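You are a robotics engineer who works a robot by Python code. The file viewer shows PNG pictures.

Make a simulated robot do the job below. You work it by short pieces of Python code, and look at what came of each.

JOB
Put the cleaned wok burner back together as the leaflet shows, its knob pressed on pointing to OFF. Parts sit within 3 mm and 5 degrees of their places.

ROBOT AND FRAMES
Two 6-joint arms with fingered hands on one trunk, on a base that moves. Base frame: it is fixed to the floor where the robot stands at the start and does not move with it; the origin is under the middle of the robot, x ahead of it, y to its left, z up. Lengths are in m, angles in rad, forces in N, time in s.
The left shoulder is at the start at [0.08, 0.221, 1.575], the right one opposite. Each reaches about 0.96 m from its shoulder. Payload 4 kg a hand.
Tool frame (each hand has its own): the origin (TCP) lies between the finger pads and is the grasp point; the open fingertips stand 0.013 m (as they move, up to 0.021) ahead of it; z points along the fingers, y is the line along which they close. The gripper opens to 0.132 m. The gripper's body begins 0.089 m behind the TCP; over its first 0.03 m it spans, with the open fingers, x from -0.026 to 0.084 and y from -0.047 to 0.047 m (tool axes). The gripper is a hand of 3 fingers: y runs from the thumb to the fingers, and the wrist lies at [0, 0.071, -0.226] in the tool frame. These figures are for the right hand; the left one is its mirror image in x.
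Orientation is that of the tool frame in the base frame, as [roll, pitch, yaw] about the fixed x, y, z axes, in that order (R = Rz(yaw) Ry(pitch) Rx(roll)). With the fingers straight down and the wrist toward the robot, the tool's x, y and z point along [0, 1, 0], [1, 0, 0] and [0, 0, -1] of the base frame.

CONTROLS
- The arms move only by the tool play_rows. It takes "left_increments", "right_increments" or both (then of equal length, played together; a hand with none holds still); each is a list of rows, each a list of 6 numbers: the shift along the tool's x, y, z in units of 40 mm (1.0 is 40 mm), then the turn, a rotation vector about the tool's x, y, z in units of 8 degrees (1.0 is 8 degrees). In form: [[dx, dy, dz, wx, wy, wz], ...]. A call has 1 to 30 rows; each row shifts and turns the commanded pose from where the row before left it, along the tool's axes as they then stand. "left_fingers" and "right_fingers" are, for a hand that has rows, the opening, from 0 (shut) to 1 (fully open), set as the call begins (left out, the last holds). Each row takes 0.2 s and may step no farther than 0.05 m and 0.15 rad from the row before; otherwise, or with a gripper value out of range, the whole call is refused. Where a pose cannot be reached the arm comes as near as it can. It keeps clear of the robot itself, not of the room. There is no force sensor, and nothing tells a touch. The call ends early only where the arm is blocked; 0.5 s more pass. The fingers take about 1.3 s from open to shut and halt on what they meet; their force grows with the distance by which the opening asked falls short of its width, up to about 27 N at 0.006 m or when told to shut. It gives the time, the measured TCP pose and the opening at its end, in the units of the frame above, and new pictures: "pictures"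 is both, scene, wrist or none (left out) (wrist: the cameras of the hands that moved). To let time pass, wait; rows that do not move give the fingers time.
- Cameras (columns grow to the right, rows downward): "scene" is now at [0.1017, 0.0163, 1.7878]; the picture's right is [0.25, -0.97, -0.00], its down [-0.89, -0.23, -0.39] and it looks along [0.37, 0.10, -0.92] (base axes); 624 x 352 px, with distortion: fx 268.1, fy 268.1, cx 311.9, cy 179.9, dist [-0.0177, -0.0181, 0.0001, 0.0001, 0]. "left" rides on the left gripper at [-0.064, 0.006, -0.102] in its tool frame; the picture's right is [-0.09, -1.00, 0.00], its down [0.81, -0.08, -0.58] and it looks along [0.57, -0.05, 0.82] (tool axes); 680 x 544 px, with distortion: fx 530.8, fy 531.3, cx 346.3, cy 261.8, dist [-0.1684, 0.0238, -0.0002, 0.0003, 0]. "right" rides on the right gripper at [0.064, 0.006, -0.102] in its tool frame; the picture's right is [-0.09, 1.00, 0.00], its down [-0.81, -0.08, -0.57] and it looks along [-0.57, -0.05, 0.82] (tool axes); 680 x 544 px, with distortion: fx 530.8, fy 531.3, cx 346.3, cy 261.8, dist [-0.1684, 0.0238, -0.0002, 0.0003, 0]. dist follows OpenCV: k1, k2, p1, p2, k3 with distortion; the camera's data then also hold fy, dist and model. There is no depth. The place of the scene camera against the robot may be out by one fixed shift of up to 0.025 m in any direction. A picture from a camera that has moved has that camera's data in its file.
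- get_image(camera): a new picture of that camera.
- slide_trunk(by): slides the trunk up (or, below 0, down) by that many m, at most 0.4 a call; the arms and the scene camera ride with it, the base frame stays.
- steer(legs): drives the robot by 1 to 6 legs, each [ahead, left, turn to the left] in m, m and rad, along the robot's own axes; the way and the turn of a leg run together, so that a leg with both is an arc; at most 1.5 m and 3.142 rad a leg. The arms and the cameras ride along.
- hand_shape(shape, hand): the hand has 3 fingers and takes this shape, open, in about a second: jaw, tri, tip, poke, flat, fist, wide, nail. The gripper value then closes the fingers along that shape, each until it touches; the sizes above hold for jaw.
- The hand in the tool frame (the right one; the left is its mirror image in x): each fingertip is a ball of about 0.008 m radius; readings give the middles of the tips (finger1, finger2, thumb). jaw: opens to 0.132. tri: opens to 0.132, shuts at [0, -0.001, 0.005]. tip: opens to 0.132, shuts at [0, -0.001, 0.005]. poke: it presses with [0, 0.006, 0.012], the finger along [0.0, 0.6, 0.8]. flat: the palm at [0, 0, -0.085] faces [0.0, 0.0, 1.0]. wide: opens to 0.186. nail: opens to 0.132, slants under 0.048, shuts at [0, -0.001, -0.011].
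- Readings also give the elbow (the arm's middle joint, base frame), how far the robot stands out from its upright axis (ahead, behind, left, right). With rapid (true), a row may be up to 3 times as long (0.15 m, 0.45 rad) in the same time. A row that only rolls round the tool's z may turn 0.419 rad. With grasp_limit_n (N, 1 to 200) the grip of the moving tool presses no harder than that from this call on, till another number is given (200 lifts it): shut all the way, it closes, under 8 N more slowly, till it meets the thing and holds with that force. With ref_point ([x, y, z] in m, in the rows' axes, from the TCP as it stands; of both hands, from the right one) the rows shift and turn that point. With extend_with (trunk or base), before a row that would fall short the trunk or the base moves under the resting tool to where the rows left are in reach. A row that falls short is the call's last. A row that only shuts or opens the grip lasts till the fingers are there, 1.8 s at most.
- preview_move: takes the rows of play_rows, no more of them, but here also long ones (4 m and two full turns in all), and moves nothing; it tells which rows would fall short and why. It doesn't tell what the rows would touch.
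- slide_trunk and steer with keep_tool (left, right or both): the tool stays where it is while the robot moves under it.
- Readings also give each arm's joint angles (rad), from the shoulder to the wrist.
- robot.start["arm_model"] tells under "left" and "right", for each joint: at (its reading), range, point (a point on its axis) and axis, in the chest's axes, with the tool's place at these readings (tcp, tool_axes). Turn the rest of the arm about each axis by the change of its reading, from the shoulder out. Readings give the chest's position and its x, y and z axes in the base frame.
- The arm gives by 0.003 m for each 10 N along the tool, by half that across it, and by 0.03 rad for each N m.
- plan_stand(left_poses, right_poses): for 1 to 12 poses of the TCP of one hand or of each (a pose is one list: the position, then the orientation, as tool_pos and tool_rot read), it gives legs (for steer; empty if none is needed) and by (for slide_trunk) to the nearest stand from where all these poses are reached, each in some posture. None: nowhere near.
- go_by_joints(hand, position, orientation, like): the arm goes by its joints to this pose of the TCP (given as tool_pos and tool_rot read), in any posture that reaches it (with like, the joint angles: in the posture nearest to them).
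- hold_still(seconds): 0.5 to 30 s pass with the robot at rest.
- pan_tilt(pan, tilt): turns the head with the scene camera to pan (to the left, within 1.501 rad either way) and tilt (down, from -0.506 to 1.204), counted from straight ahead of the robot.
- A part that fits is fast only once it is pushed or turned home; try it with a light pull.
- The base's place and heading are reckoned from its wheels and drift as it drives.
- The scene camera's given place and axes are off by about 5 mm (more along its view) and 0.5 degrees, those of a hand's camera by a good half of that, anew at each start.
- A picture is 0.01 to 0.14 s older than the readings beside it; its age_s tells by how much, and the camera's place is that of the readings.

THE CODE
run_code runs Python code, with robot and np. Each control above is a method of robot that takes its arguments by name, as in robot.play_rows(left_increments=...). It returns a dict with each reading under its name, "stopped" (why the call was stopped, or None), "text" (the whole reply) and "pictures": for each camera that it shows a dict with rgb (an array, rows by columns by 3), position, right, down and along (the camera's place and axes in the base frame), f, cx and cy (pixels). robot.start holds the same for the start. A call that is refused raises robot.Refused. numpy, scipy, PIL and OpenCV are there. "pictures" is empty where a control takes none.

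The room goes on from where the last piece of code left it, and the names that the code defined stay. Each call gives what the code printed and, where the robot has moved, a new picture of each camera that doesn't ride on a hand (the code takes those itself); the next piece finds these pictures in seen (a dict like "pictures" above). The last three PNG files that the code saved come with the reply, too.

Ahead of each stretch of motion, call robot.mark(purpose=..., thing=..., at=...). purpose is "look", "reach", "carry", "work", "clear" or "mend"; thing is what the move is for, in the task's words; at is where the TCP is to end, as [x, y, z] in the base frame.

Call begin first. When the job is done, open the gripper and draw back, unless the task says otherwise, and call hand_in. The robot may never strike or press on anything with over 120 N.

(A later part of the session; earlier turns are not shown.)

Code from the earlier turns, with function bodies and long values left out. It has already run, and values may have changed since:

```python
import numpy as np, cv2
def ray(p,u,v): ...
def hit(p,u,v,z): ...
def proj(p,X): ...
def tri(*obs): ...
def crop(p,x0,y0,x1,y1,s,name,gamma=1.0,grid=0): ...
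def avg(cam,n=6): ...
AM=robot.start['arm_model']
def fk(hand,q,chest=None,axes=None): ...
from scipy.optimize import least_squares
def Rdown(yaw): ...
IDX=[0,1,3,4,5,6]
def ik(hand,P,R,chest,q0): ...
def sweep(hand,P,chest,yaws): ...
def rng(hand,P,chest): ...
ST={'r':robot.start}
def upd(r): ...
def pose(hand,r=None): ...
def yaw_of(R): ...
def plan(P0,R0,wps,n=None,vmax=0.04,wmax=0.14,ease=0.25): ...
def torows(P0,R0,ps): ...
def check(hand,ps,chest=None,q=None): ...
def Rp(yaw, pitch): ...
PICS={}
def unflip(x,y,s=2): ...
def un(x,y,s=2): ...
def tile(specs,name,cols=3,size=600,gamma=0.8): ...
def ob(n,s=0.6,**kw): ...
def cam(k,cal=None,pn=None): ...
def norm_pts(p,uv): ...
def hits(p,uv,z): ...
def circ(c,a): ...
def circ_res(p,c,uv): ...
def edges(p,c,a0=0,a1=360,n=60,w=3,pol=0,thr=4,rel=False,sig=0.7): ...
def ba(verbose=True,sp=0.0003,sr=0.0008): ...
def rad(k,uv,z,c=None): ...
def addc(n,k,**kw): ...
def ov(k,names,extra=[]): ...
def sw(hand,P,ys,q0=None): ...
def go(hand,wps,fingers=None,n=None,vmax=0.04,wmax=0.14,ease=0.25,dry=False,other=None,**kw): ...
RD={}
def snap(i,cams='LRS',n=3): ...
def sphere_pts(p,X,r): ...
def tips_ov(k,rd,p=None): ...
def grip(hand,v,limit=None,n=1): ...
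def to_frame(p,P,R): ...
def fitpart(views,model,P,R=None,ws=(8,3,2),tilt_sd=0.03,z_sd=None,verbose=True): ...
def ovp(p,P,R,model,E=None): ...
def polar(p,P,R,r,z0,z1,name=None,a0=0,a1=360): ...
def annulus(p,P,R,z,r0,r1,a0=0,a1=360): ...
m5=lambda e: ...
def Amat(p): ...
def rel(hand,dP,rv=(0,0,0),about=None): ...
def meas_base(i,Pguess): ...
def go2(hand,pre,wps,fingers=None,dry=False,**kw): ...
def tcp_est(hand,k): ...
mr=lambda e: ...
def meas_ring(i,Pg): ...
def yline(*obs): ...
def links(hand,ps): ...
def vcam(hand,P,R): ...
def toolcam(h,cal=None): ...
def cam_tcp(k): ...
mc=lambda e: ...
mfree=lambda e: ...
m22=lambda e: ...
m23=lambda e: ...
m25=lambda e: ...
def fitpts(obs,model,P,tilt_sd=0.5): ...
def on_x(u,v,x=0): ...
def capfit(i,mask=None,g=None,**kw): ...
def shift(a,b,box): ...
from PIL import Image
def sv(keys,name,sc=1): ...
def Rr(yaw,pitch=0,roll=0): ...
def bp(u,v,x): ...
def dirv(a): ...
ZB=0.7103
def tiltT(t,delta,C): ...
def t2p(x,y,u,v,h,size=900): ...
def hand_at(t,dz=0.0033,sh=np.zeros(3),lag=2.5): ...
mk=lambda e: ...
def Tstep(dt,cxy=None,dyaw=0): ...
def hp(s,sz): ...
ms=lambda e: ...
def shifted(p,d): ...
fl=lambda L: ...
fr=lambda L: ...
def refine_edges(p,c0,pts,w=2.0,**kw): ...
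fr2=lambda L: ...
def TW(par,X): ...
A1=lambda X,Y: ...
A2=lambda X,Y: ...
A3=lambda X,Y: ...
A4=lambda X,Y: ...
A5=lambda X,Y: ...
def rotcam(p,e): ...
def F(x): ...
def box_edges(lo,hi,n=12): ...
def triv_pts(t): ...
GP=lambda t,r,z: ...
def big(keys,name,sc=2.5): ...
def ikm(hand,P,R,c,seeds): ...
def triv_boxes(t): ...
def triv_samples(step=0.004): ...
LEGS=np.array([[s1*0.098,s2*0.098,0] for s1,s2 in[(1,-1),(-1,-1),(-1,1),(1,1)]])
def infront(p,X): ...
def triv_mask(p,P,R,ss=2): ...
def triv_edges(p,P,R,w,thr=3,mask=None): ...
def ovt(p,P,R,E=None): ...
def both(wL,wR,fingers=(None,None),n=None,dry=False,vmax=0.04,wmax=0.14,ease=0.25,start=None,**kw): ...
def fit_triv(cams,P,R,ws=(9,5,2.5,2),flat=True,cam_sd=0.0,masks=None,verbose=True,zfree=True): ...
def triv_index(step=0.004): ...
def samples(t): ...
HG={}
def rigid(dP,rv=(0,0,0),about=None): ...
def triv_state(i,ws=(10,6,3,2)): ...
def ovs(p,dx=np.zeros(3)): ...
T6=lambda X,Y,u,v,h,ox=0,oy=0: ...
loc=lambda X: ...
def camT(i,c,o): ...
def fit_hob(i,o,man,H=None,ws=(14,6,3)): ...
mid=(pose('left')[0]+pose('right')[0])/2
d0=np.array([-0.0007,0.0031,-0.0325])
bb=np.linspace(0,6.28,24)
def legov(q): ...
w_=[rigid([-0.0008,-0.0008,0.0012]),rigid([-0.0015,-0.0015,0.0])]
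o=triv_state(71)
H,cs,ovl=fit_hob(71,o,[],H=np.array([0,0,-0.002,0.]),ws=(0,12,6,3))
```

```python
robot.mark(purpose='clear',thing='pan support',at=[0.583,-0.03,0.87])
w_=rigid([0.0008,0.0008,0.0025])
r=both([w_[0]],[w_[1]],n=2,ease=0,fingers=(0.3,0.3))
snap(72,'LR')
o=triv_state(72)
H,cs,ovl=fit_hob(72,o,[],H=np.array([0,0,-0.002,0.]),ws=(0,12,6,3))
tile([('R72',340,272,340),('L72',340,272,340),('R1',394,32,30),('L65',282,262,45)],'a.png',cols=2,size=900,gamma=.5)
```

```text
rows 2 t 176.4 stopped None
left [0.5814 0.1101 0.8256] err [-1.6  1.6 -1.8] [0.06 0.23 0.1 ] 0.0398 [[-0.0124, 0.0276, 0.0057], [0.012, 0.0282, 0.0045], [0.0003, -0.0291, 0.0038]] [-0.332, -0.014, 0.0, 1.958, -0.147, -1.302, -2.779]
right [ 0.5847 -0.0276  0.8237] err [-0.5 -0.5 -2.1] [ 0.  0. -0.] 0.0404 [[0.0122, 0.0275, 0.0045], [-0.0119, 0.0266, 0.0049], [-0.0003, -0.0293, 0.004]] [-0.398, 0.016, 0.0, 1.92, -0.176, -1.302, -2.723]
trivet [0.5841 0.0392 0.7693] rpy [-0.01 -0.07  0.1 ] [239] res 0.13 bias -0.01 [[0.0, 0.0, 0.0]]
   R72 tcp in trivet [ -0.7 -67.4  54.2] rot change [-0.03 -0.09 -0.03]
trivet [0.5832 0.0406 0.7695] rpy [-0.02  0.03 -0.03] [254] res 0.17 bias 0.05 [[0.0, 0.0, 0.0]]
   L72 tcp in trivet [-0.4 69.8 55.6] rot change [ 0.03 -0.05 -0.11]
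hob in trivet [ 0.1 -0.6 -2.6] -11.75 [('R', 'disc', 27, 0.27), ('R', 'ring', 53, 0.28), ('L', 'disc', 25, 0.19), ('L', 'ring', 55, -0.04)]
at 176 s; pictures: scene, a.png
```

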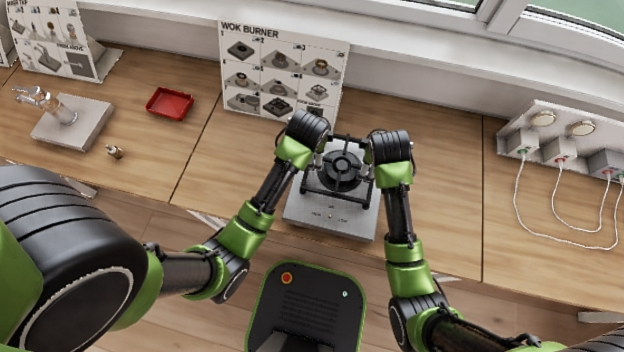

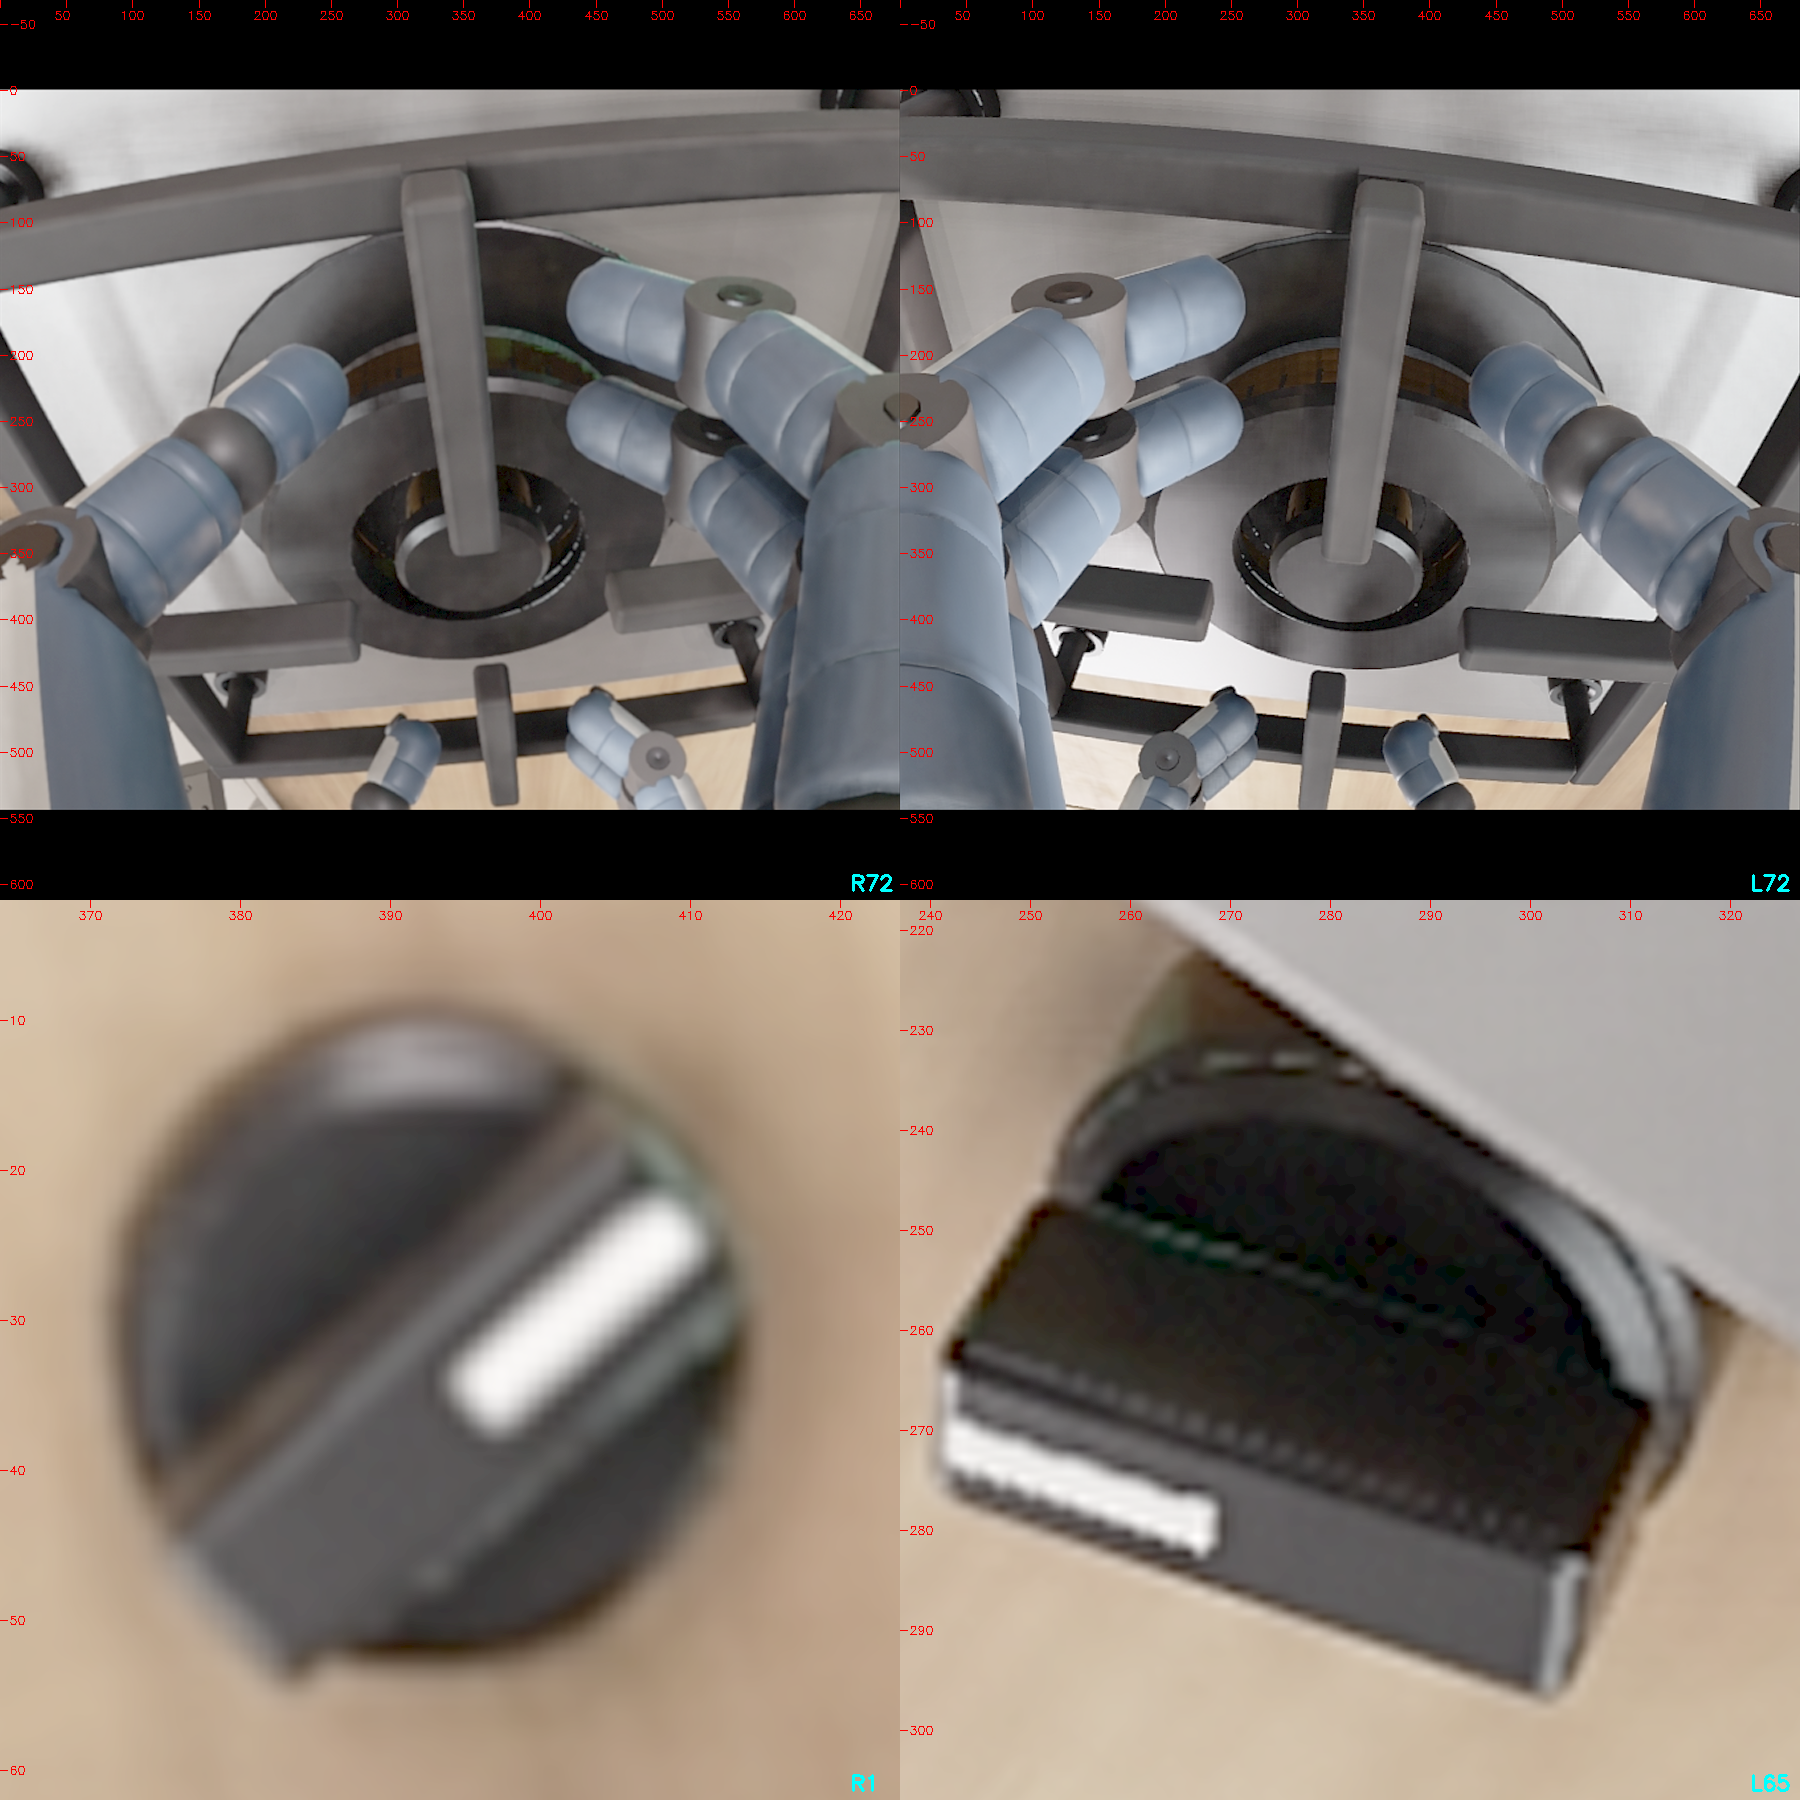

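```python
K1=lambda X,Y:t2p(X,Y-900,394,32,30);K2=lambda X,Y:t2p(X-900,Y-900,282,262,45)
kn=['kx','ky','psi','zt','hl','hw','zs','rs','rt','zr']
KO=[('R1',K1(470,1412),'[0.002,0,zt]'),('R1',K1(690,1220),'[hl,0,zt]'),('R1',K1(172,1545),'[-hl,-hw,zt]'),('R1',K1(295,1690),'[-hl,hw,zt]'),
('L65',K2(1213,1528),'[0.002,0,zt]'),('L65',K2(945,1445),'[hl,0,zt]'),('L65',K2(1588,1555),'[-hl,-hw,zt]'),('L65',K2(1557,1700),'[-hl,hw,zt]'),('L65',K2(940,1490),'[hl,hw,zt]'),('L65',K2(940,1355),'[hl,-hw,zt]'),
('L65',K2(1040,1195),'[hl,-hw,zs]'),('L65',K2(1655,1405),'[-hl,-hw,zs]')]
KC={'R1':cam('R1'),'L65':shifted(cam('L65'),[0,0,-0.002])}
c_top=[('L65',np.array([K2(*q) for q in[(1100,1195),(1150,1140),(1250,1118),(1380,1145),(1500,1215),(1580,1300),(1615,1390)]])),('R1',np.array([K1(*q) for q in[(170,1400),(175,1280),(240,1170),(350,1108),(450,1098),(540,1110)]]))]
c_rim=[('L65',np.array([K2(*q) for q in[(1058,1160),(1110,1095),(1220,1062),(1330,1068),(1600,1235),(1670,1330),(1678,1440)]])),('R1',np.array([K1(*q) for q in[(400,1660),(520,1650),(640,1575),(720,1450),(750,1320)]]))]
def KW(t,X):
    c,s=np.cos(t['psi']),np.sin(t['psi']);X=np.atleast_2d(X);return np.c_[t['kx']+c*X[:,0]-s*X[:,1],t['ky']+s*X[:,0]+c*X[:,1],X[:,2]]
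def F(x):
    t=dict(zip(kn,x));cs={'R1':shifted(KC['R1'],x[10:13]),'L65':KC['L65']}
    o=[proj(cs[k],KW(t,eval(ex,{},t)))[0]-uv for k,uv,ex in KO]
    o+=[circ_res(cs[k],[t['kx'],t['ky'],t['zs'],t['rt']],e) for k,e in c_top]+[circ_res(cs[k],[t['kx'],t['ky'],t['zr'],t['rs']],e) for k,e in c_rim]+[x[10:]/0.001]
    return np.concatenate(o)
s=least_squares(F,[0.41,-0.165,np.radians(200),0.745,0.018,0.005,0.73,0.02,0.017,0.727,0,0,0],x_scale=1e-3,loss='soft_l1')
KN=dict(zip(kn,s.x));print({k:round(v,4) for k,v in KN.items()},np.degrees(KN['psi']),s.fun.round(1),s.x[10:])
def knob_pts(t):
    b=np.linspace(0,6.28,50)
    return KW(t,np.vstack([box_edges([-t['hl'],-t['hw'],t['zs']],[t['hl'],t['hw'],t['zt']])]+[np.c_[r_*np.cos(b),r_*np.sin(b),0*b+z_] for r_,z_ in[(t['rt'],t['zs']),(t['rs'],t['zr']),(t['rs'],t.get('zb',ZB))]]))
q1=shifted(KC['R1'],s.x[10:]);q2=KC['L65']
tile([(q1,394,32,30,[(proj(q1,knob_pts(KN)),(0,255,0))]),(q2,282,255,50,[(proj(q2,knob_pts(KN)),(0,255,0))]),('L63',95,290,35),('R54',470,500,45)],'a.png',cols=2,size=800,gamma=.5)
```

```text
{'kx': np.float64(0.4239), 'ky': np.float64(-0.1596), 'psi': np.float64(3.5424), 'zt': np.float64(0.7415), 'hl': np.float64(0.0182), 'hw': np.float64(0.0048), 'zs': np.float64(0.7272), 'rs': np.float64(0.0192), 'rt': np.float64(0.0166), 'zr': np.float64(0.7249)} 202.96226421181726 [ 0.3 -1.1 -0.6 -0.7  6.9  9.1 -8.3 -8.3  0.1 -0.9 -0.7 -1.9 -1.3  2.1 -0.2 -0.6 -0.5 -0.4  0.   1.   0.4  0.4  0.3 -0.5  0.7 -0.6 -0.7 -0.2  0.1
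  0.2  0.5  0.6 -0.1 -0.4 -0.1  0.2 -0.3 -0.1 -0.6 -0.1  0.1  1.  -0.3 -0.1  0.7  0.3  0.3  0.2 -0.8  1.1  0.1  0.1] [0.00111992 0.00013893 0.00006699]
at 176 s; pictures: a.png
```

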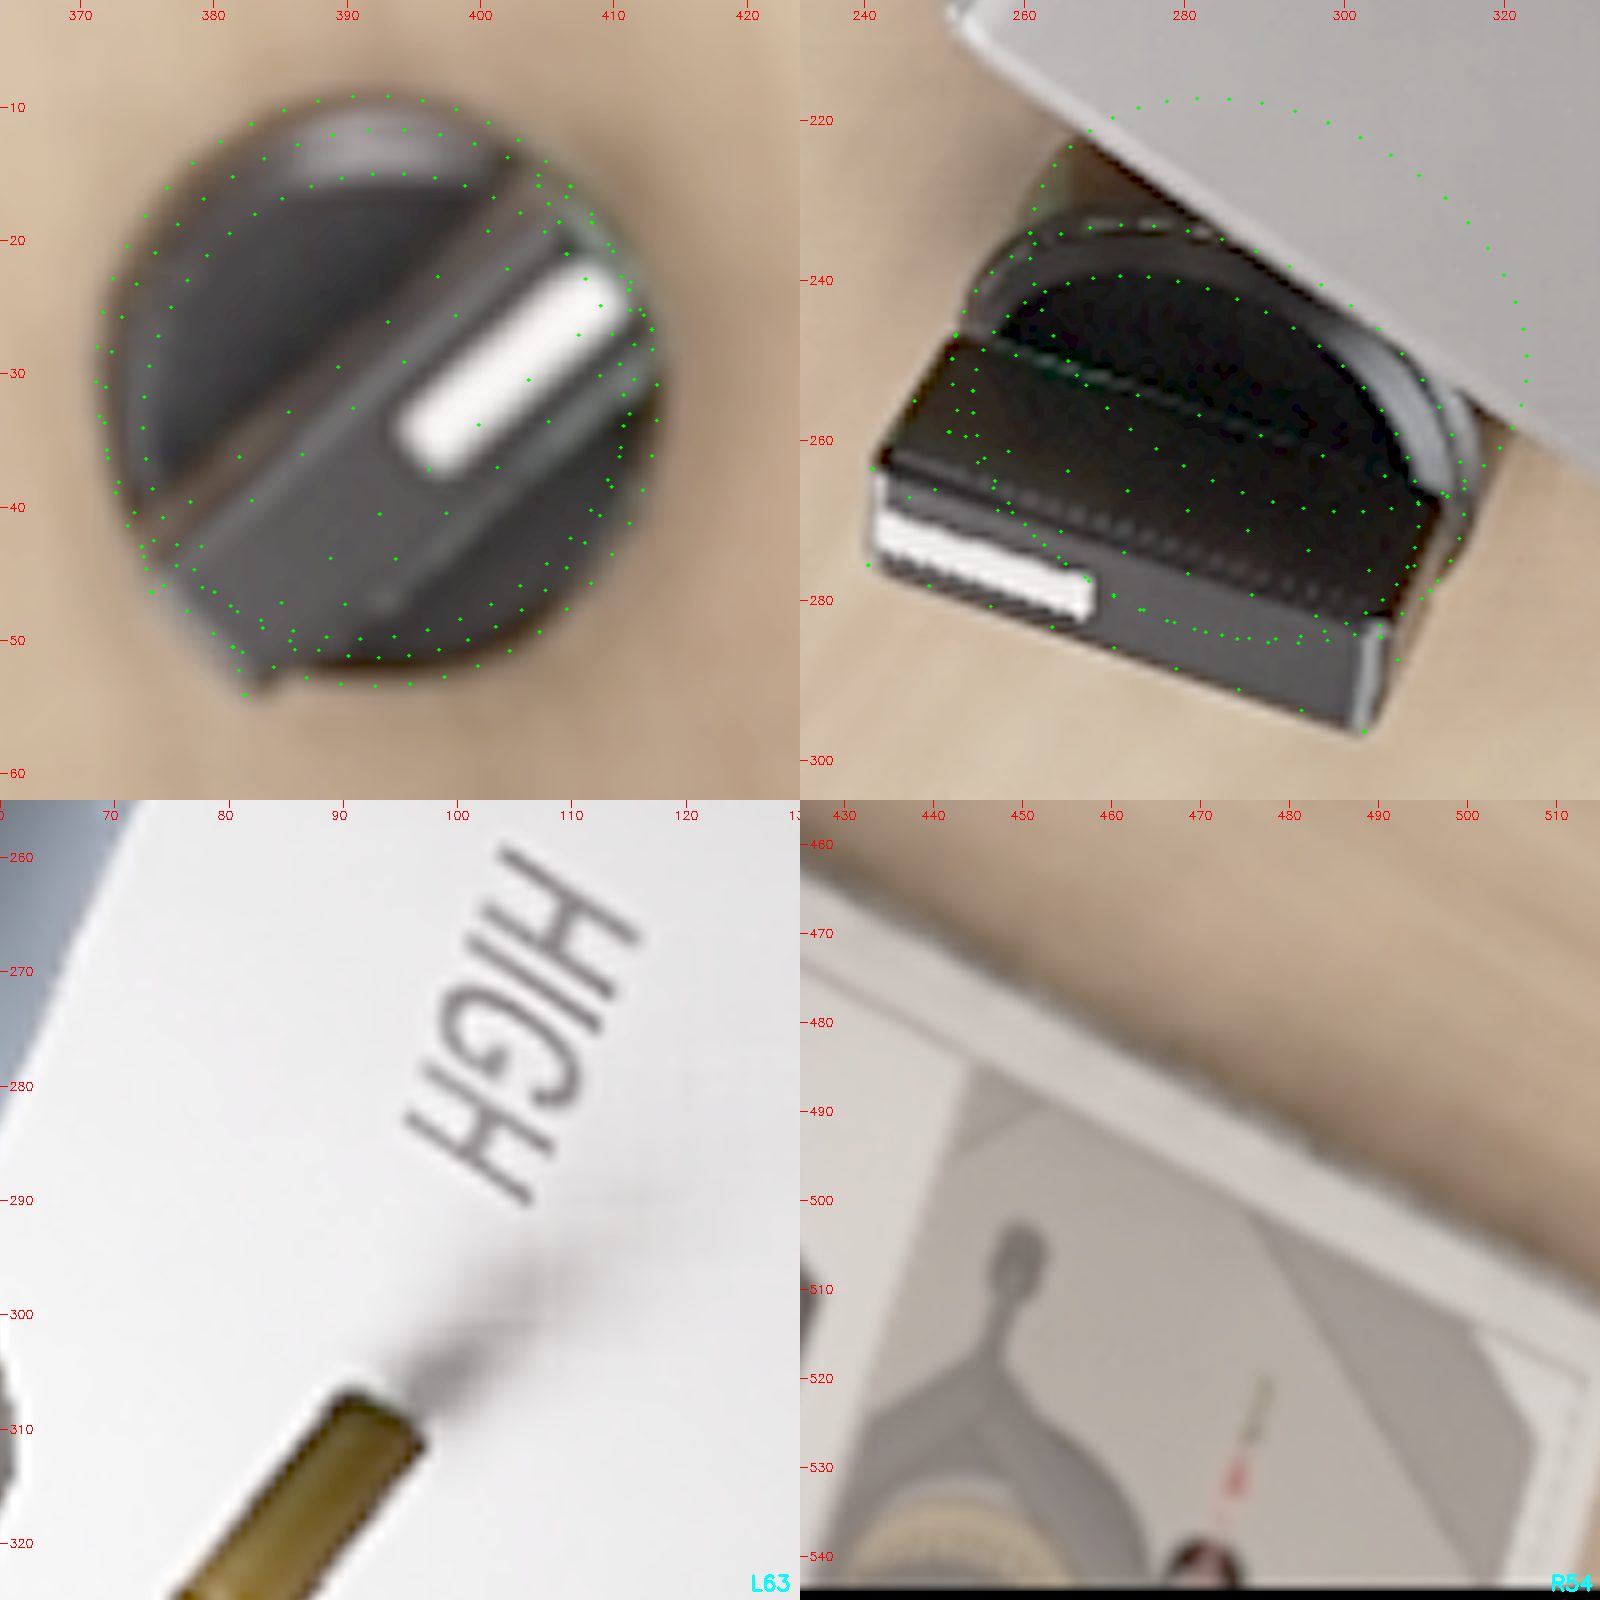

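```python
snap(73,'LRS',2)
Image.fromarray(PICS['S73']['rgb'].astype(np.uint8)).resize((1248,704),Image.LANCZOS).save('s.png')
Image.fromarray(np.hstack([PICS['L73']['rgb'],PICS['R73']['rgb']]).astype(np.uint8)).save('lr.png')
```

```text
at 176 s; pictures: s.png, lr.png
```

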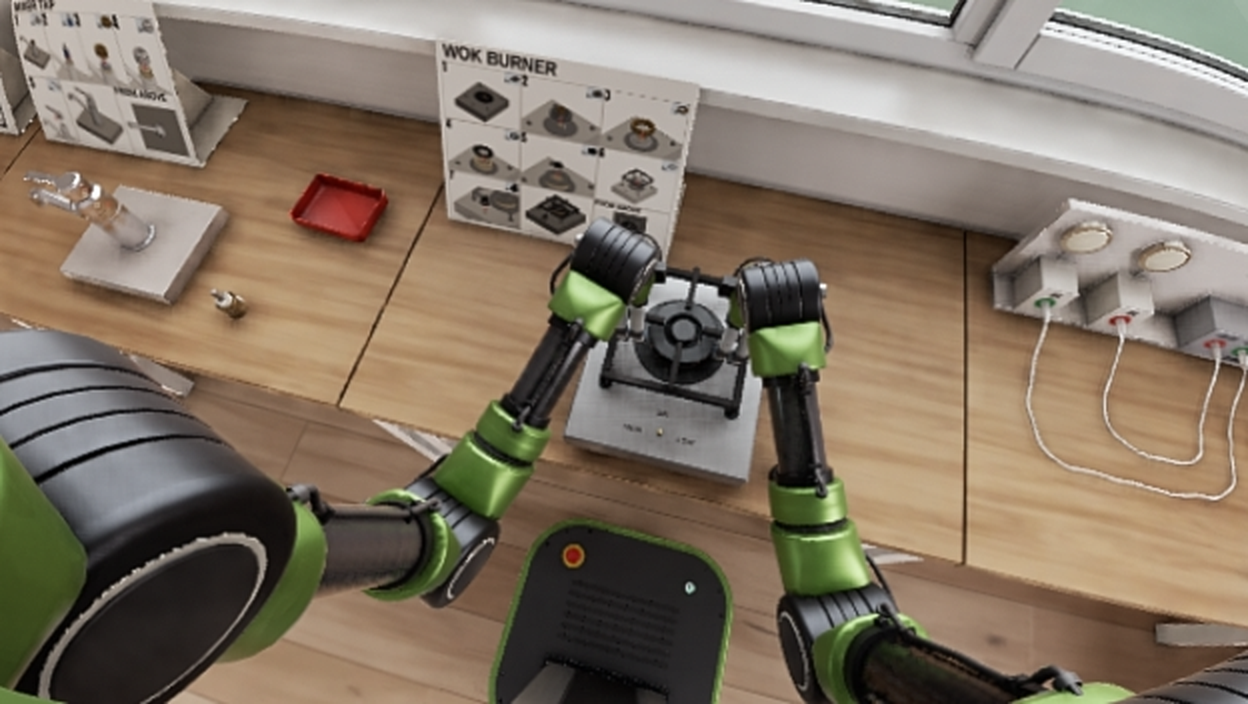

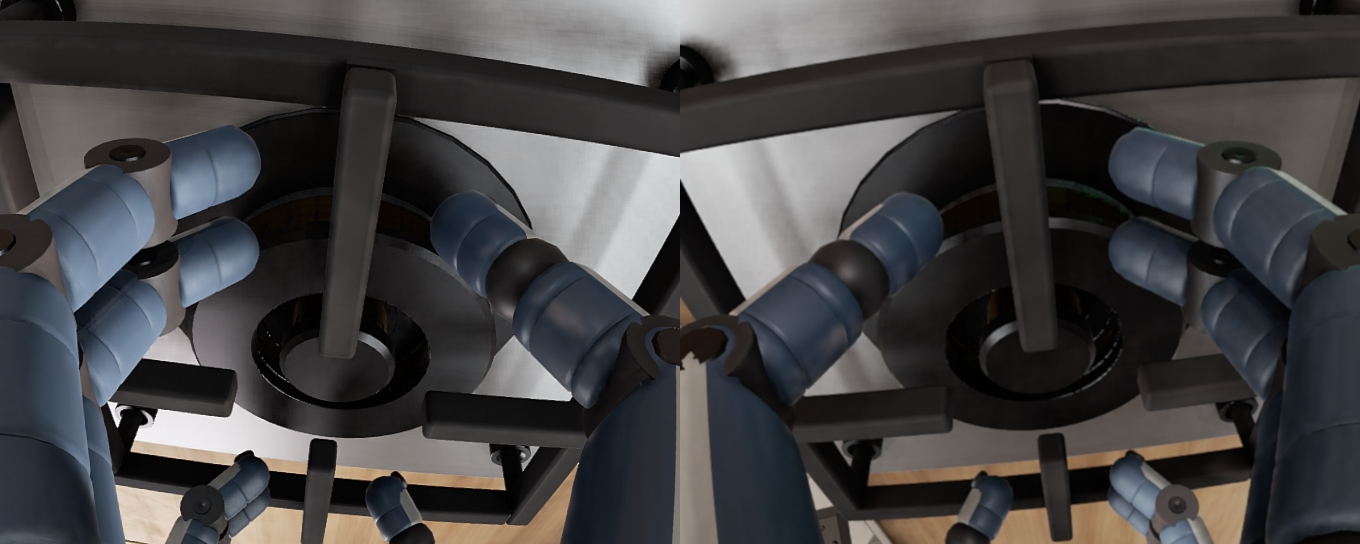

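```python
print(np.array(AM['right']['range']).round(2).tolist(), IDX)
ch=np.array(ST['r']['chest position'])
qR=np.array(ST['r']['right_joint angles'])
def sweep(hand,P,c,q0,y0,pitch=0,roll=0):
    out={}
    for sgn in(-1,1):
        q=q0.copy();y=y0
        while abs(y-y0)<300:
            q2,e=ik(hand,np.array(P),Rr(y,pitch,roll),c,q)
            if e>1e-3: break
            out[y]=q2;q=q2;y+=sgn*5
    return out
for dz in[0,0.1,0.15,0.2,0.24]:
    c=ch+[0,0,dz]
    for nm,P in[('knob',[0.4239,-0.1596,0.735]),('knobup',[0.4239,-0.1596,0.81]),('spin',[0.4262,0.0388,0.795]),('spinup',[0.4262,0.0388,0.83])]:
        o=sweep('right',P,c,qR,250)
        if o: print(dz,nm,min(o),max(o),o[min(o)].round(2),o[max(o)].round(2))
        else: print(dz,nm,'none')
```

```text
[[-1.87, 1.87], [-1.15, 2.16], [0.0, 0.0], [0.03, 2.57], [-2.86, 2.86], [-2.01, 2.01], [-3.0, 3.0]] [0, 1, 3, 4, 5, 6]
0 knob 170 270 [-0.37 -0.27  0.    1.92 -0.64 -1.98 -1.19] [-0.18 -0.54  0.    2.11 -0.15 -0.89 -2.91]
0 knobup 185 270 [-0.4  -0.3   0.    2.17 -0.74 -2.   -1.54] [-0.18 -0.54  0.    2.33 -0.13 -1.1  -2.95]
0 spin 215 305 [-0.94 -0.05  0.    1.9  -0.73 -1.99 -1.51] [-0.77 -0.28  0.    2.11 -0.11 -1.14 -2.97]
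0 spinup 225 305 [-0.94 -0.06  0.    2.01 -0.75 -1.96 -1.71] [-0.77 -0.26  0.    2.2  -0.11 -1.25 -2.98]
0.1 knob 130 270 [-0.25 -0.14  0.    1.51 -0.31 -2.01 -0.49] [-0.18 -0.47  0.    1.77 -0.2  -0.62 -2.84]
0.1 knobup 160 270 [-0.34 -0.24  0.    1.83 -0.58 -2.01 -1.02] [-0.18 -0.53  0.    2.03 -0.15 -0.82 -2.9 ]
0.1 spin 190 305 [-0.9   0.01  0.    1.53 -0.55 -1.99 -0.97] [-0.77 -0.28  0.    1.82 -0.14 -0.85 -2.93]
0.1 spinup 200 305 [-0.92 -0.02  0.    1.67 -0.63 -1.99 -1.17] [-0.77 -0.29  0.    1.93 -0.13 -0.95 -2.94]
0.15 knob -45 275 [ 0.09 -0.37  0.    1.55  0.73 -0.83  1.86] [-0.15 -0.42  0.    1.58 -0.1  -0.47 -3.  ]
0.15 knobup 145 270 [-0.3  -0.18  0.    1.63 -0.45 -2.   -0.73] [-0.18 -0.49  0.    1.86 -0.18 -0.69 -2.86]
0.15 spin 165 305 [-0.83  0.1   0.    1.29 -0.33 -2.01 -0.52] [-0.77 -0.26  0.    1.65 -0.16 -0.71 -2.89]
0.15 spinup 185 305 [-0.88  0.03  0.    1.47 -0.51 -1.99 -0.87] [-0.77 -0.28  0.    1.77 -0.14 -0.81 -2.92]
0.2 knob -45 275 [ 0.09 -0.29  0.    1.32  0.84 -0.72  1.71] [-0.15 -0.34  0.    1.35 -0.12 -0.32 -2.99]
0.2 knobup -45 270 [ 0.09 -0.4   0.    1.65  0.69 -0.88  1.92] [-0.18 -0.45  0.    1.68 -0.22 -0.55 -2.82]
0.2 spin -40 305 [-0.71 -0.21  0.    1.45  0.2  -0.57  2.84] [-0.77 -0.21  0.    1.45 -0.19 -0.57 -2.85]
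0.2 spinup 150 305 [-0.79  0.13  0.    1.2  -0.18 -2.01 -0.27] [-0.77 -0.24  0.    1.59 -0.17 -0.67 -2.88]
0.24 knob -45 275 [ 0.09 -0.21  0.    1.1   0.97 -0.64  1.54] [-0.15 -0.26  0.    1.13 -0.2  -0.19 -2.9 ]
0.24 knobup -45 275 [ 0.09 -0.35  0.    1.48  0.76 -0.8   1.82] [-0.15 -0.4   0.    1.51 -0.1  -0.42 -3.  ]
0.24 spin -45 305 [-0.73 -0.15  0.    1.27  0.1  -0.43  3.  ] [-0.77 -0.15  0.    1.27 -0.24 -0.44 -2.79]
0.24 spinup -40 305 [-0.71 -0.2   0.    1.43  0.21 -0.55  2.84] [-0.77 -0.2   0.    1.43 -0.2  -0.55 -2.85]
at 176 s; pictures: none, as the robot has not moved
```

```python
for dz in[0.2,0.24]:
    c=ch+[0,0,dz]
    for nm,P in[('knobup',[0.4239,-0.1596,0.83]),('spinup',[0.4262,0.0388,0.85])]:
        o=sweep('right',P,c,qR,250)
        print(dz,nm,min(o),max(o))
        for y in sorted(o)[::-1]:
            if y%20==0: print('  ',y,o[y].round(2))
# finger envelope from own camera
t=toolcam('R')
for nm,uv,x in[('tip',(455,153),0.012),('joint',(560,172),0.012),('joint top',(560,145),0.012),('link2 end',(670,240),0.012),('thumb tip',(232,226),0),('thumb j',(170,280),0),('thumb j2',(20,345),0)]:
    d=ray(t,*uv) if 'ray' in globals() else None
    o=np.array(t['position']);s=(x-o[0])/d[0];print(nm,(o+s*d).round(4))
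```

```text
0.2 knobup 125 270
   260 [-0.24 -0.46  0.    1.75 -0.42 -0.68 -2.48]
   240 [-0.34 -0.42  0.    1.73 -0.66 -0.92 -1.97]
   220 [-0.4  -0.37  0.    1.69 -0.72 -1.19 -1.64]
   200 [-0.41 -0.31  0.    1.65 -0.7  -1.43 -1.37]
   180 [-0.39 -0.25  0.    1.6  -0.64 -1.64 -1.13]
   160 [-0.35 -0.19  0.    1.55 -0.53 -1.81 -0.89]
   140 [-0.28 -0.15  0.    1.51 -0.39 -1.94 -0.62]
0.2 spinup 170 305
   300 [-0.8  -0.26  0.    1.67 -0.25 -0.75 -2.74]
   280 [-0.87 -0.23  0.    1.64 -0.54 -0.92 -2.22]
   260 [-0.93 -0.18  0.    1.6  -0.67 -1.16 -1.85]
   240 [-0.95 -0.11  0.    1.54 -0.7  -1.39 -1.55]
   220 [-0.94 -0.05  0.    1.47 -0.67 -1.61 -1.29]
   200 [-0.92  0.01  0.    1.4  -0.59 -1.8  -1.03]
   180 [-0.87  0.06  0.    1.34 -0.46 -1.94 -0.75]
0.24 knobup -45 270
   260 [-0.24 -0.41  0.    1.59 -0.49 -0.58 -2.39]
   240 [-0.34 -0.38  0.    1.57 -0.72 -0.84 -1.88]
   220 [-0.4  -0.33  0.    1.53 -0.76 -1.11 -1.55]
   200 [-0.41 -0.27  0.    1.49 -0.72 -1.35 -1.3 ]
   180 [-0.39 -0.21  0.    1.44 -0.64 -1.55 -1.06]
   160 [-0.35 -0.15  0.    1.39 -0.52 -1.71 -0.82]
   140 [-0.28 -0.11  0.    1.34 -0.38 -1.83 -0.57]
   120 [-0.21 -0.08  0.    1.32 -0.21 -1.91 -0.31]
   100 [-0.14 -0.07  0.    1.3  -0.02 -1.94 -0.04]
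   80 [-0.06 -0.08  0.    1.31  0.16 -1.92  0.24]
   60 [ 0.01 -0.1   0.    1.34  0.34 -1.85  0.51]
   40 [ 0.07 -0.14  0.    1.37  0.49 -1.75  0.76]
   20 [ 0.12 -0.19  0.    1.42  0.61 -1.59  1.  ]
   0 [ 0.15 -0.25  0.    1.47  0.7  -1.4   1.23]
   -20 [ 0.15 -0.31  0.    1.52  0.75 -1.17  1.48]
   -40 [ 0.11 -0.36  0.    1.56  0.74 -0.91  1.78]
0.24 spinup -40 305
   300 [-0.8  -0.22  0.    1.51 -0.29 -0.63 -2.69]
   280 [-0.87 -0.19  0.    1.49 -0.6  -0.82 -2.13]
   260 [-0.93 -0.14  0.    1.44 -0.71 -1.06 -1.76]
   240 [-0.95 -0.08  0.    1.38 -0.72 -1.3  -1.47]
   220 [-0.94 -0.01  0.    1.31 -0.67 -1.51 -1.21]
   200 [-0.92  0.05  0.    1.24 -0.58 -1.69 -0.96]
   180 [-0.87  0.1   0.    1.17 -0.44 -1.82 -0.69]
   160 [-0.82  0.14  0.    1.12 -0.27 -1.91 -0.41]
   140 [-0.76  0.16  0.    1.1  -0.07 -1.96 -0.11]
   120 [-0.7   0.16  0.    1.1   0.13 -1.95  0.18]
   100 [-0.65  0.14  0.    1.13  0.32 -1.9   0.47]
   80 [-0.6   0.09  0.    1.19  0.48 -1.8   0.75]
   60 [-0.56  0.04  0.    1.25  0.61 -1.65  1.02]
   40 [-0.54 -0.03  0.    1.33  0.69 -1.47  1.27]
   20 [-0.54 -0.09  0.    1.4   0.73 -1.25  1.54]
   0 [-0.57 -0.16  0.    1.45  0.7  -1.01  1.84]
   -20 [-0.62 -0.2   0.    1.5   0.55 -0.77  2.25]
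   -40 [-0.71 -0.22  0.    1.52  0.19 -0.61  2.86]
tip [[ 0.012  -0.0455 -0.1541]
 [ 0.3902 -1.6287  0.3362]]
joint [[ 0.012  -0.0455 -0.1541]
 [ 0.4079 -3.4066  0.3056]]
joint top [[ 0.012  -0.0455 -0.1541]
 [ 0.373  -3.4258  0.3153]]
link2 end [[ 0.012  -0.0455 -0.1541]
 [ 0.4666 -5.0091  0.2409]]
thumb tip [[ 0.     -0.0575 -0.1661]
 [ 0.5468  3.1584  0.4026]]
thumb j [[ 0.     -0.0575 -0.1661]
 [ 0.6013  4.569   0.3541]]
thumb j2 [[ 0.     -0.0575 -0.1661]
 [ 0.5972  7.3774  0.2571]]
at 176 s; pictures: none, as the robot has not moved
```

```python
for nm,uv,x in[('tip',(455,153),0.012),('joint',(560,172),0.012),('link2 end',(670,240),0.012),('thumb tip',(232,226),0),('thumb j',(170,280),0),('thumb j2',(20,345),0)]:
    o,d=ray(t,*uv);s=(x-o[0])/d[0];print(nm,(o+s*d).round(4))
K0=np.array([KN['kx'],KN['ky'],0.73])
cands=[]
for k in PICS:
    if k[0] in 'LR':
        try:
            p=cam(k);uv=proj(p,K0[None])[0];d=K0-p['position']
            if d@p['along']>0.05 and 20<uv[0]<660 and 20<uv[1]<524 and (d@p['along'])/np.linalg.norm(d)>0.7: cands.append((np.linalg.norm(d),k,uv))
        except Exception as e: pass
cands.sort(key=lambda a:a[0]);print([(round(a,3),k,uv.round()) for a,k,uv in cands])
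tile([(k,uv[0],uv[1],0.035*531/a) for a,k,uv in cands[:6]],'a.png',3,500,0.6)
tile([('R73',200,520,50),('R73',470,500,60),('L73',390,500,50)],'b.png',3,500,0.8)
```

```text
tip [0.012  0.0256 0.0088]
joint [ 0.012   0.0457 -0.0044]
link2 end [ 0.012   0.0561 -0.0322]
thumb tip [ 0.     -0.028   0.0047]
thumb j [ 0.     -0.038  -0.0156]
thumb j2 [ 0.     -0.0651 -0.0337]
[(np.float64(0.252), 'R65', array([569., 241.])), (np.float64(0.298), 'L65', array([281., 264.])), (np.float64(0.352), 'L9', array([111., 468.])), (np.float64(0.359), 'L8', array([119., 452.])), (np.float64(0.365), 'L7', array([126., 434.])), (np.float64(0.368), 'L6', array([111., 429.])), (np.float64(0.419), 'L71', array([ 97., 428.])), (np.float64(0.419), 'L70', array([ 98., 427.])), (np.float64(0.42), 'L72', array([ 99., 429.])), (np.float64(0.42), 'L73', array([ 99., 429.])), (np.float64(0.43), 'L69', array([105., 390.])), (np.float64(0.515), 'R1', array([392.,  35.])), (np.float64(0.542), 'L56', array([ 79., 375.])), (np.float64(0.542), 'L55', array([ 79., 375.])), (np.float64(0.542), 'L60', array([ 79., 375.])), (np.float64(0.542), 'L61', array([ 79., 375.])), (np.float64(0.542), 'L54', array([ 79., 375.])), (np.float64(0.542), 'L62', array([ 79., 375.])), (np.float64(0.542), 'L63', array([ 79., 375.])), (np.float64(0.552), 'L14', array([ 94., 355.])), (np.float64(0.552), 'L33', array([ 94., 355.])), (np.float64(0.552), 'L34', array([ 94., 355.])), (np.float64(0.552), 'L26', array([ 94., 355.])), (np.float64(0.552), 'L27', array([ 94., 355.])), (np.float64(0.552), 'L28', array([ 94., 355.])), (np.float64(0.552), 'L35', array([ 95., 355.])), (np.float64(0.552), 'L31', array([ 94., 355.])), (np.float64(0.552), 'L36', array([ 94., 355.])), (np.float64(0.552), 'L32', array([ 94., 355.])), (np.float64(0.553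), 'L15', array([ 92., 355.])), (np.float64(0.553), 'L18', array([ 92., 355.])), (np.float64(0.553), 'L16', array([ 92., 355.])), (np.float64(0.553), 'L23', array([ 92., 355.])), (np.float64(0.553), 'L22', array([ 93., 355.])), (np.float64(0.554), 'L24', array([ 93., 354.])), (np.float64(0.554), 'L25', array([ 93., 354.]))]
at 176 s; pictures: a.png, b.png
```

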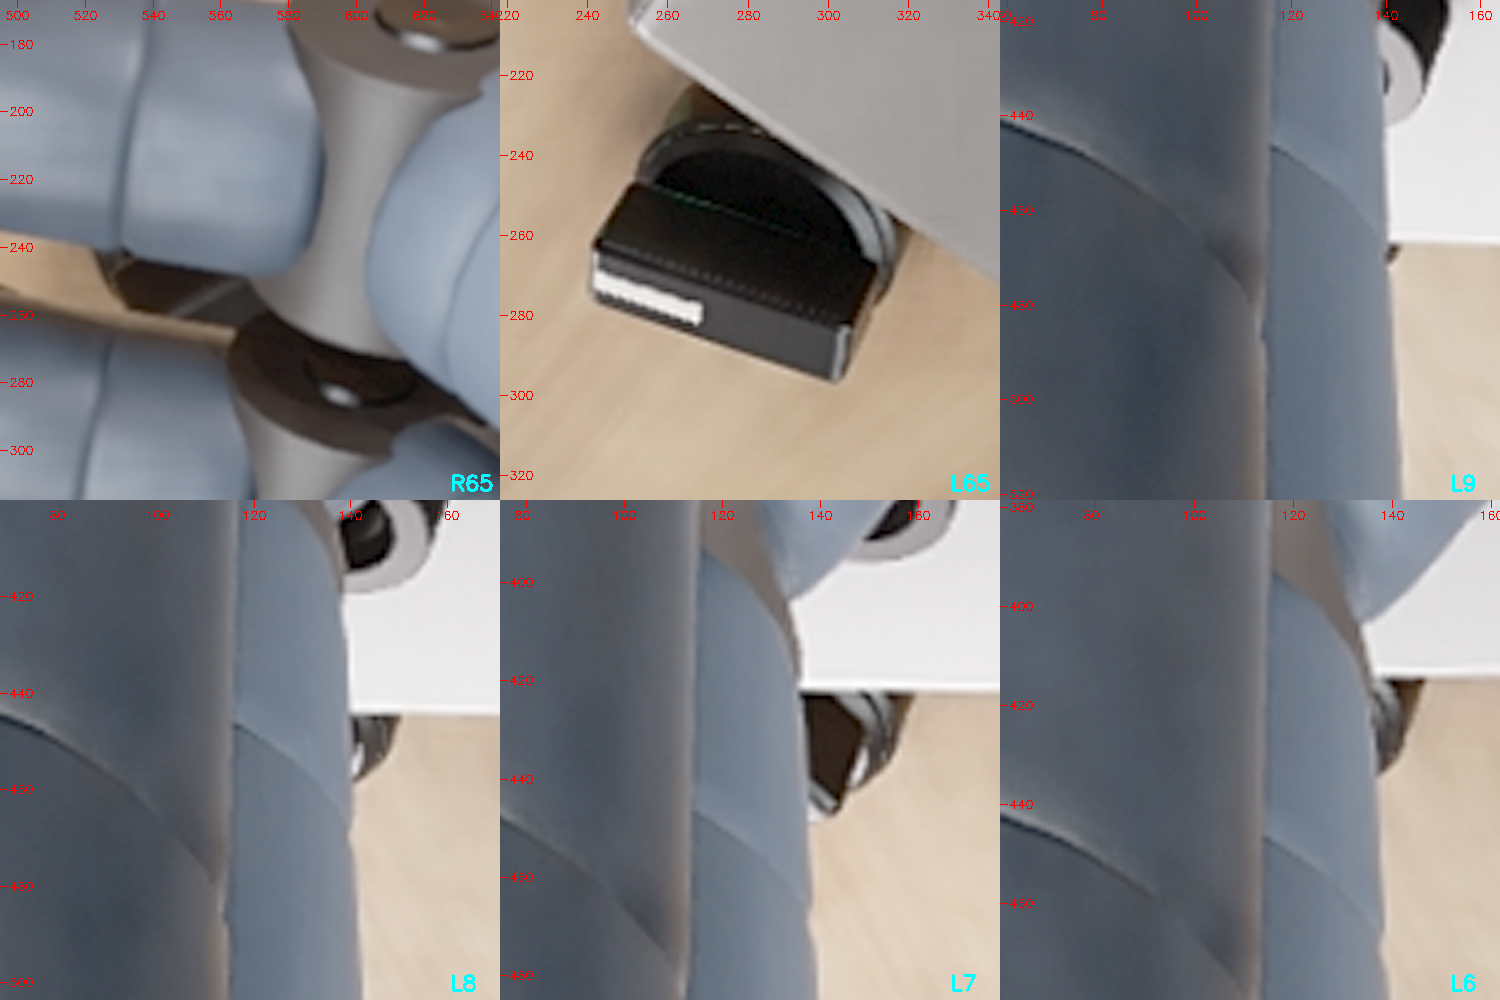

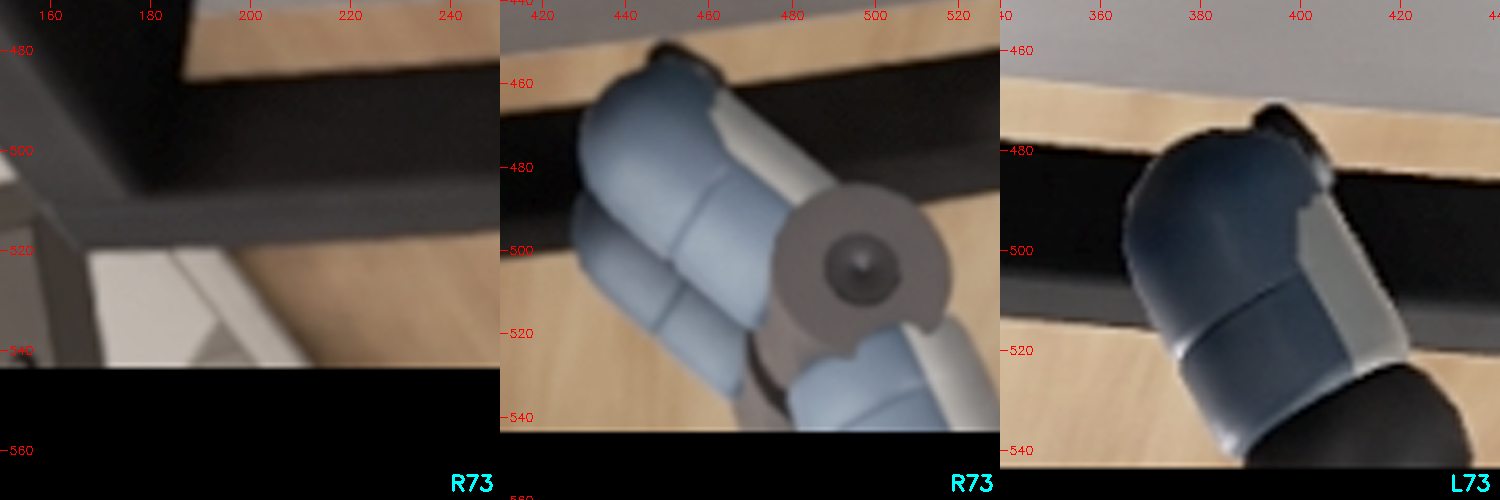

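```python
for i in sorted(RD):
    r=RD[i]
    for c,h in(('L','right'),('R','left')):
        k=c+str(i)
        if k in PICS:
            p=cam(k);P,R=pose(h,r);X=P-0.03*R[:,2];d=X-p['position']
            uv=proj(p,X[None])[0]
            if (d@p['along'])/np.linalg.norm(d)>0.75 and 0<uv[0]<680 and 0<uv[1]<530:
                print(k,h,r[h+'_shape'],r[h+'_grip_width'],uv.round(),round(np.linalg.norm(d),3),'view in tool',(R.T@d/np.linalg.norm(d)).round(2))
print([(i,RD[i]['right_shape'],RD[i]['right_grip_width']) for i in sorted(RD) if 'R'+str(i) in PICS and RD[i]['right_grip_width']<0.04])
```

```text
R6 left jaw 0.0281 [547. 493.] 0.351 view in tool [-0.87  0.17  0.47]
R7 left jaw 0.0281 [551. 484.] 0.355 view in tool [-0.86  0.17  0.49]
R8 left jaw 0.0275 [545. 470.] 0.36 view in tool [-0.84  0.17  0.51]
R9 left jaw 0.027 [541. 451.] 0.367 view in tool [-0.83  0.17  0.54]
R12 left jaw 0.0917 [543. 477.] 0.356 view in tool [-0.67 -0.56  0.49]
R13 left jaw 0.0913 [533. 445.] 0.369 view in tool [-0.65 -0.54  0.54]
L24 right nail 0.0387 [512. 516.] 0.544 view in tool [ 0.53 -0.74  0.41]
L25 right nail 0.0239 [514. 518.] 0.544 view in tool [ 0.53 -0.74  0.41]
L33 right jaw 0.0932 [279. 524.] 0.338 view in tool [ 0.86 -0.42  0.3 ]
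L34 right jaw 0.0932 [279. 524.] 0.338 view in tool [ 0.86 -0.42  0.3 ]
L55 right jaw 0.1012 [266. 529.] 0.341 view in tool [ 0.6  -0.78  0.18]
L56 right jaw 0.1223 [266. 529.] 0.342 view in tool [ 0.6  -0.78  0.18]
L62 right nail 0.0337 [281. 522.] 0.338 view in tool [ 0.83 -0.46  0.31]
[(21, 'jaw', 0.0341), (22, 'jaw', 0.0341), (23, 'nail', 0.038), (24, 'nail', 0.0387), (25, 'nail', 0.0239), (26, 'nail', 0.0163), (27, 'nail', 0.0163), (39, 'nail', 0.0388), (40, 'nail', 0.0387), (41, 'nail', 0.0232), (42, 'nail', 0.018), (43, 'jaw', 0.038), (44, 'jaw', 0.0238), (45, 'jaw', 0.0118), (46, 'nail', 0.0377), (47, 'nail', 0.0231), (48, 'nail', 0.0152), (49, 'nail', 0.0142), (50, 'nail', 0.0374), (58, 'nail', 0.034), (59, 'nail', 0.0342), (60, 'nail', 0.0333), (61, 'nail', 0.0333), (62, 'nail', 0.0337), (67, 'jaw', 0.0085), (68, 'jaw', 0.0084), (69, 'jaw', 0.0084), (70, 'jaw', 0.0079), (71, 'jaw', 0.0078)]
at 176 s; pictures: none, as the robot has not moved
```

```python
p=cam('R9');P,R=pose('left',RD[9]);q=to_frame(p,P,R)
g=np.array([[0,y,z] for y in np.arange(-0.07,0.071,0.01) for z in np.arange(-0.09,0.021,0.01)])
ax=np.array([[0,0,z] for z in np.arange(-0.09,0.021,0.01)]+[[0,y,0] for y in np.arange(-0.07,0.071,0.01)])
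g2=g+[0.02,0,0]
t=toolcam('R')
tile([('R9',541,451,100,[(proj(q,g),(0,255,0)),(proj(q,ax),(255,0,0))]),('R44',340,272,340,[(proj(t,g+[0.012,0,0]),(0,255,0)),(proj(t,ax+[0.012,0,0]),(255,0,0))])],'a.png',2,800,0.8)
print(RD[9]['left_fingertips'],RD[44]['right_fingertips'])
```

```text
[[-0.012, 0.0151, 0.0051], [0.0122, 0.0162, 0.0039], [0.0002, -0.0267, 0.0039]] [[0.0118, 0.0178, 0.0041], [-0.0116, 0.0168, 0.0043], [0.0002, -0.0174, 0.0018]]
at 176 s; pictures: a.png
```

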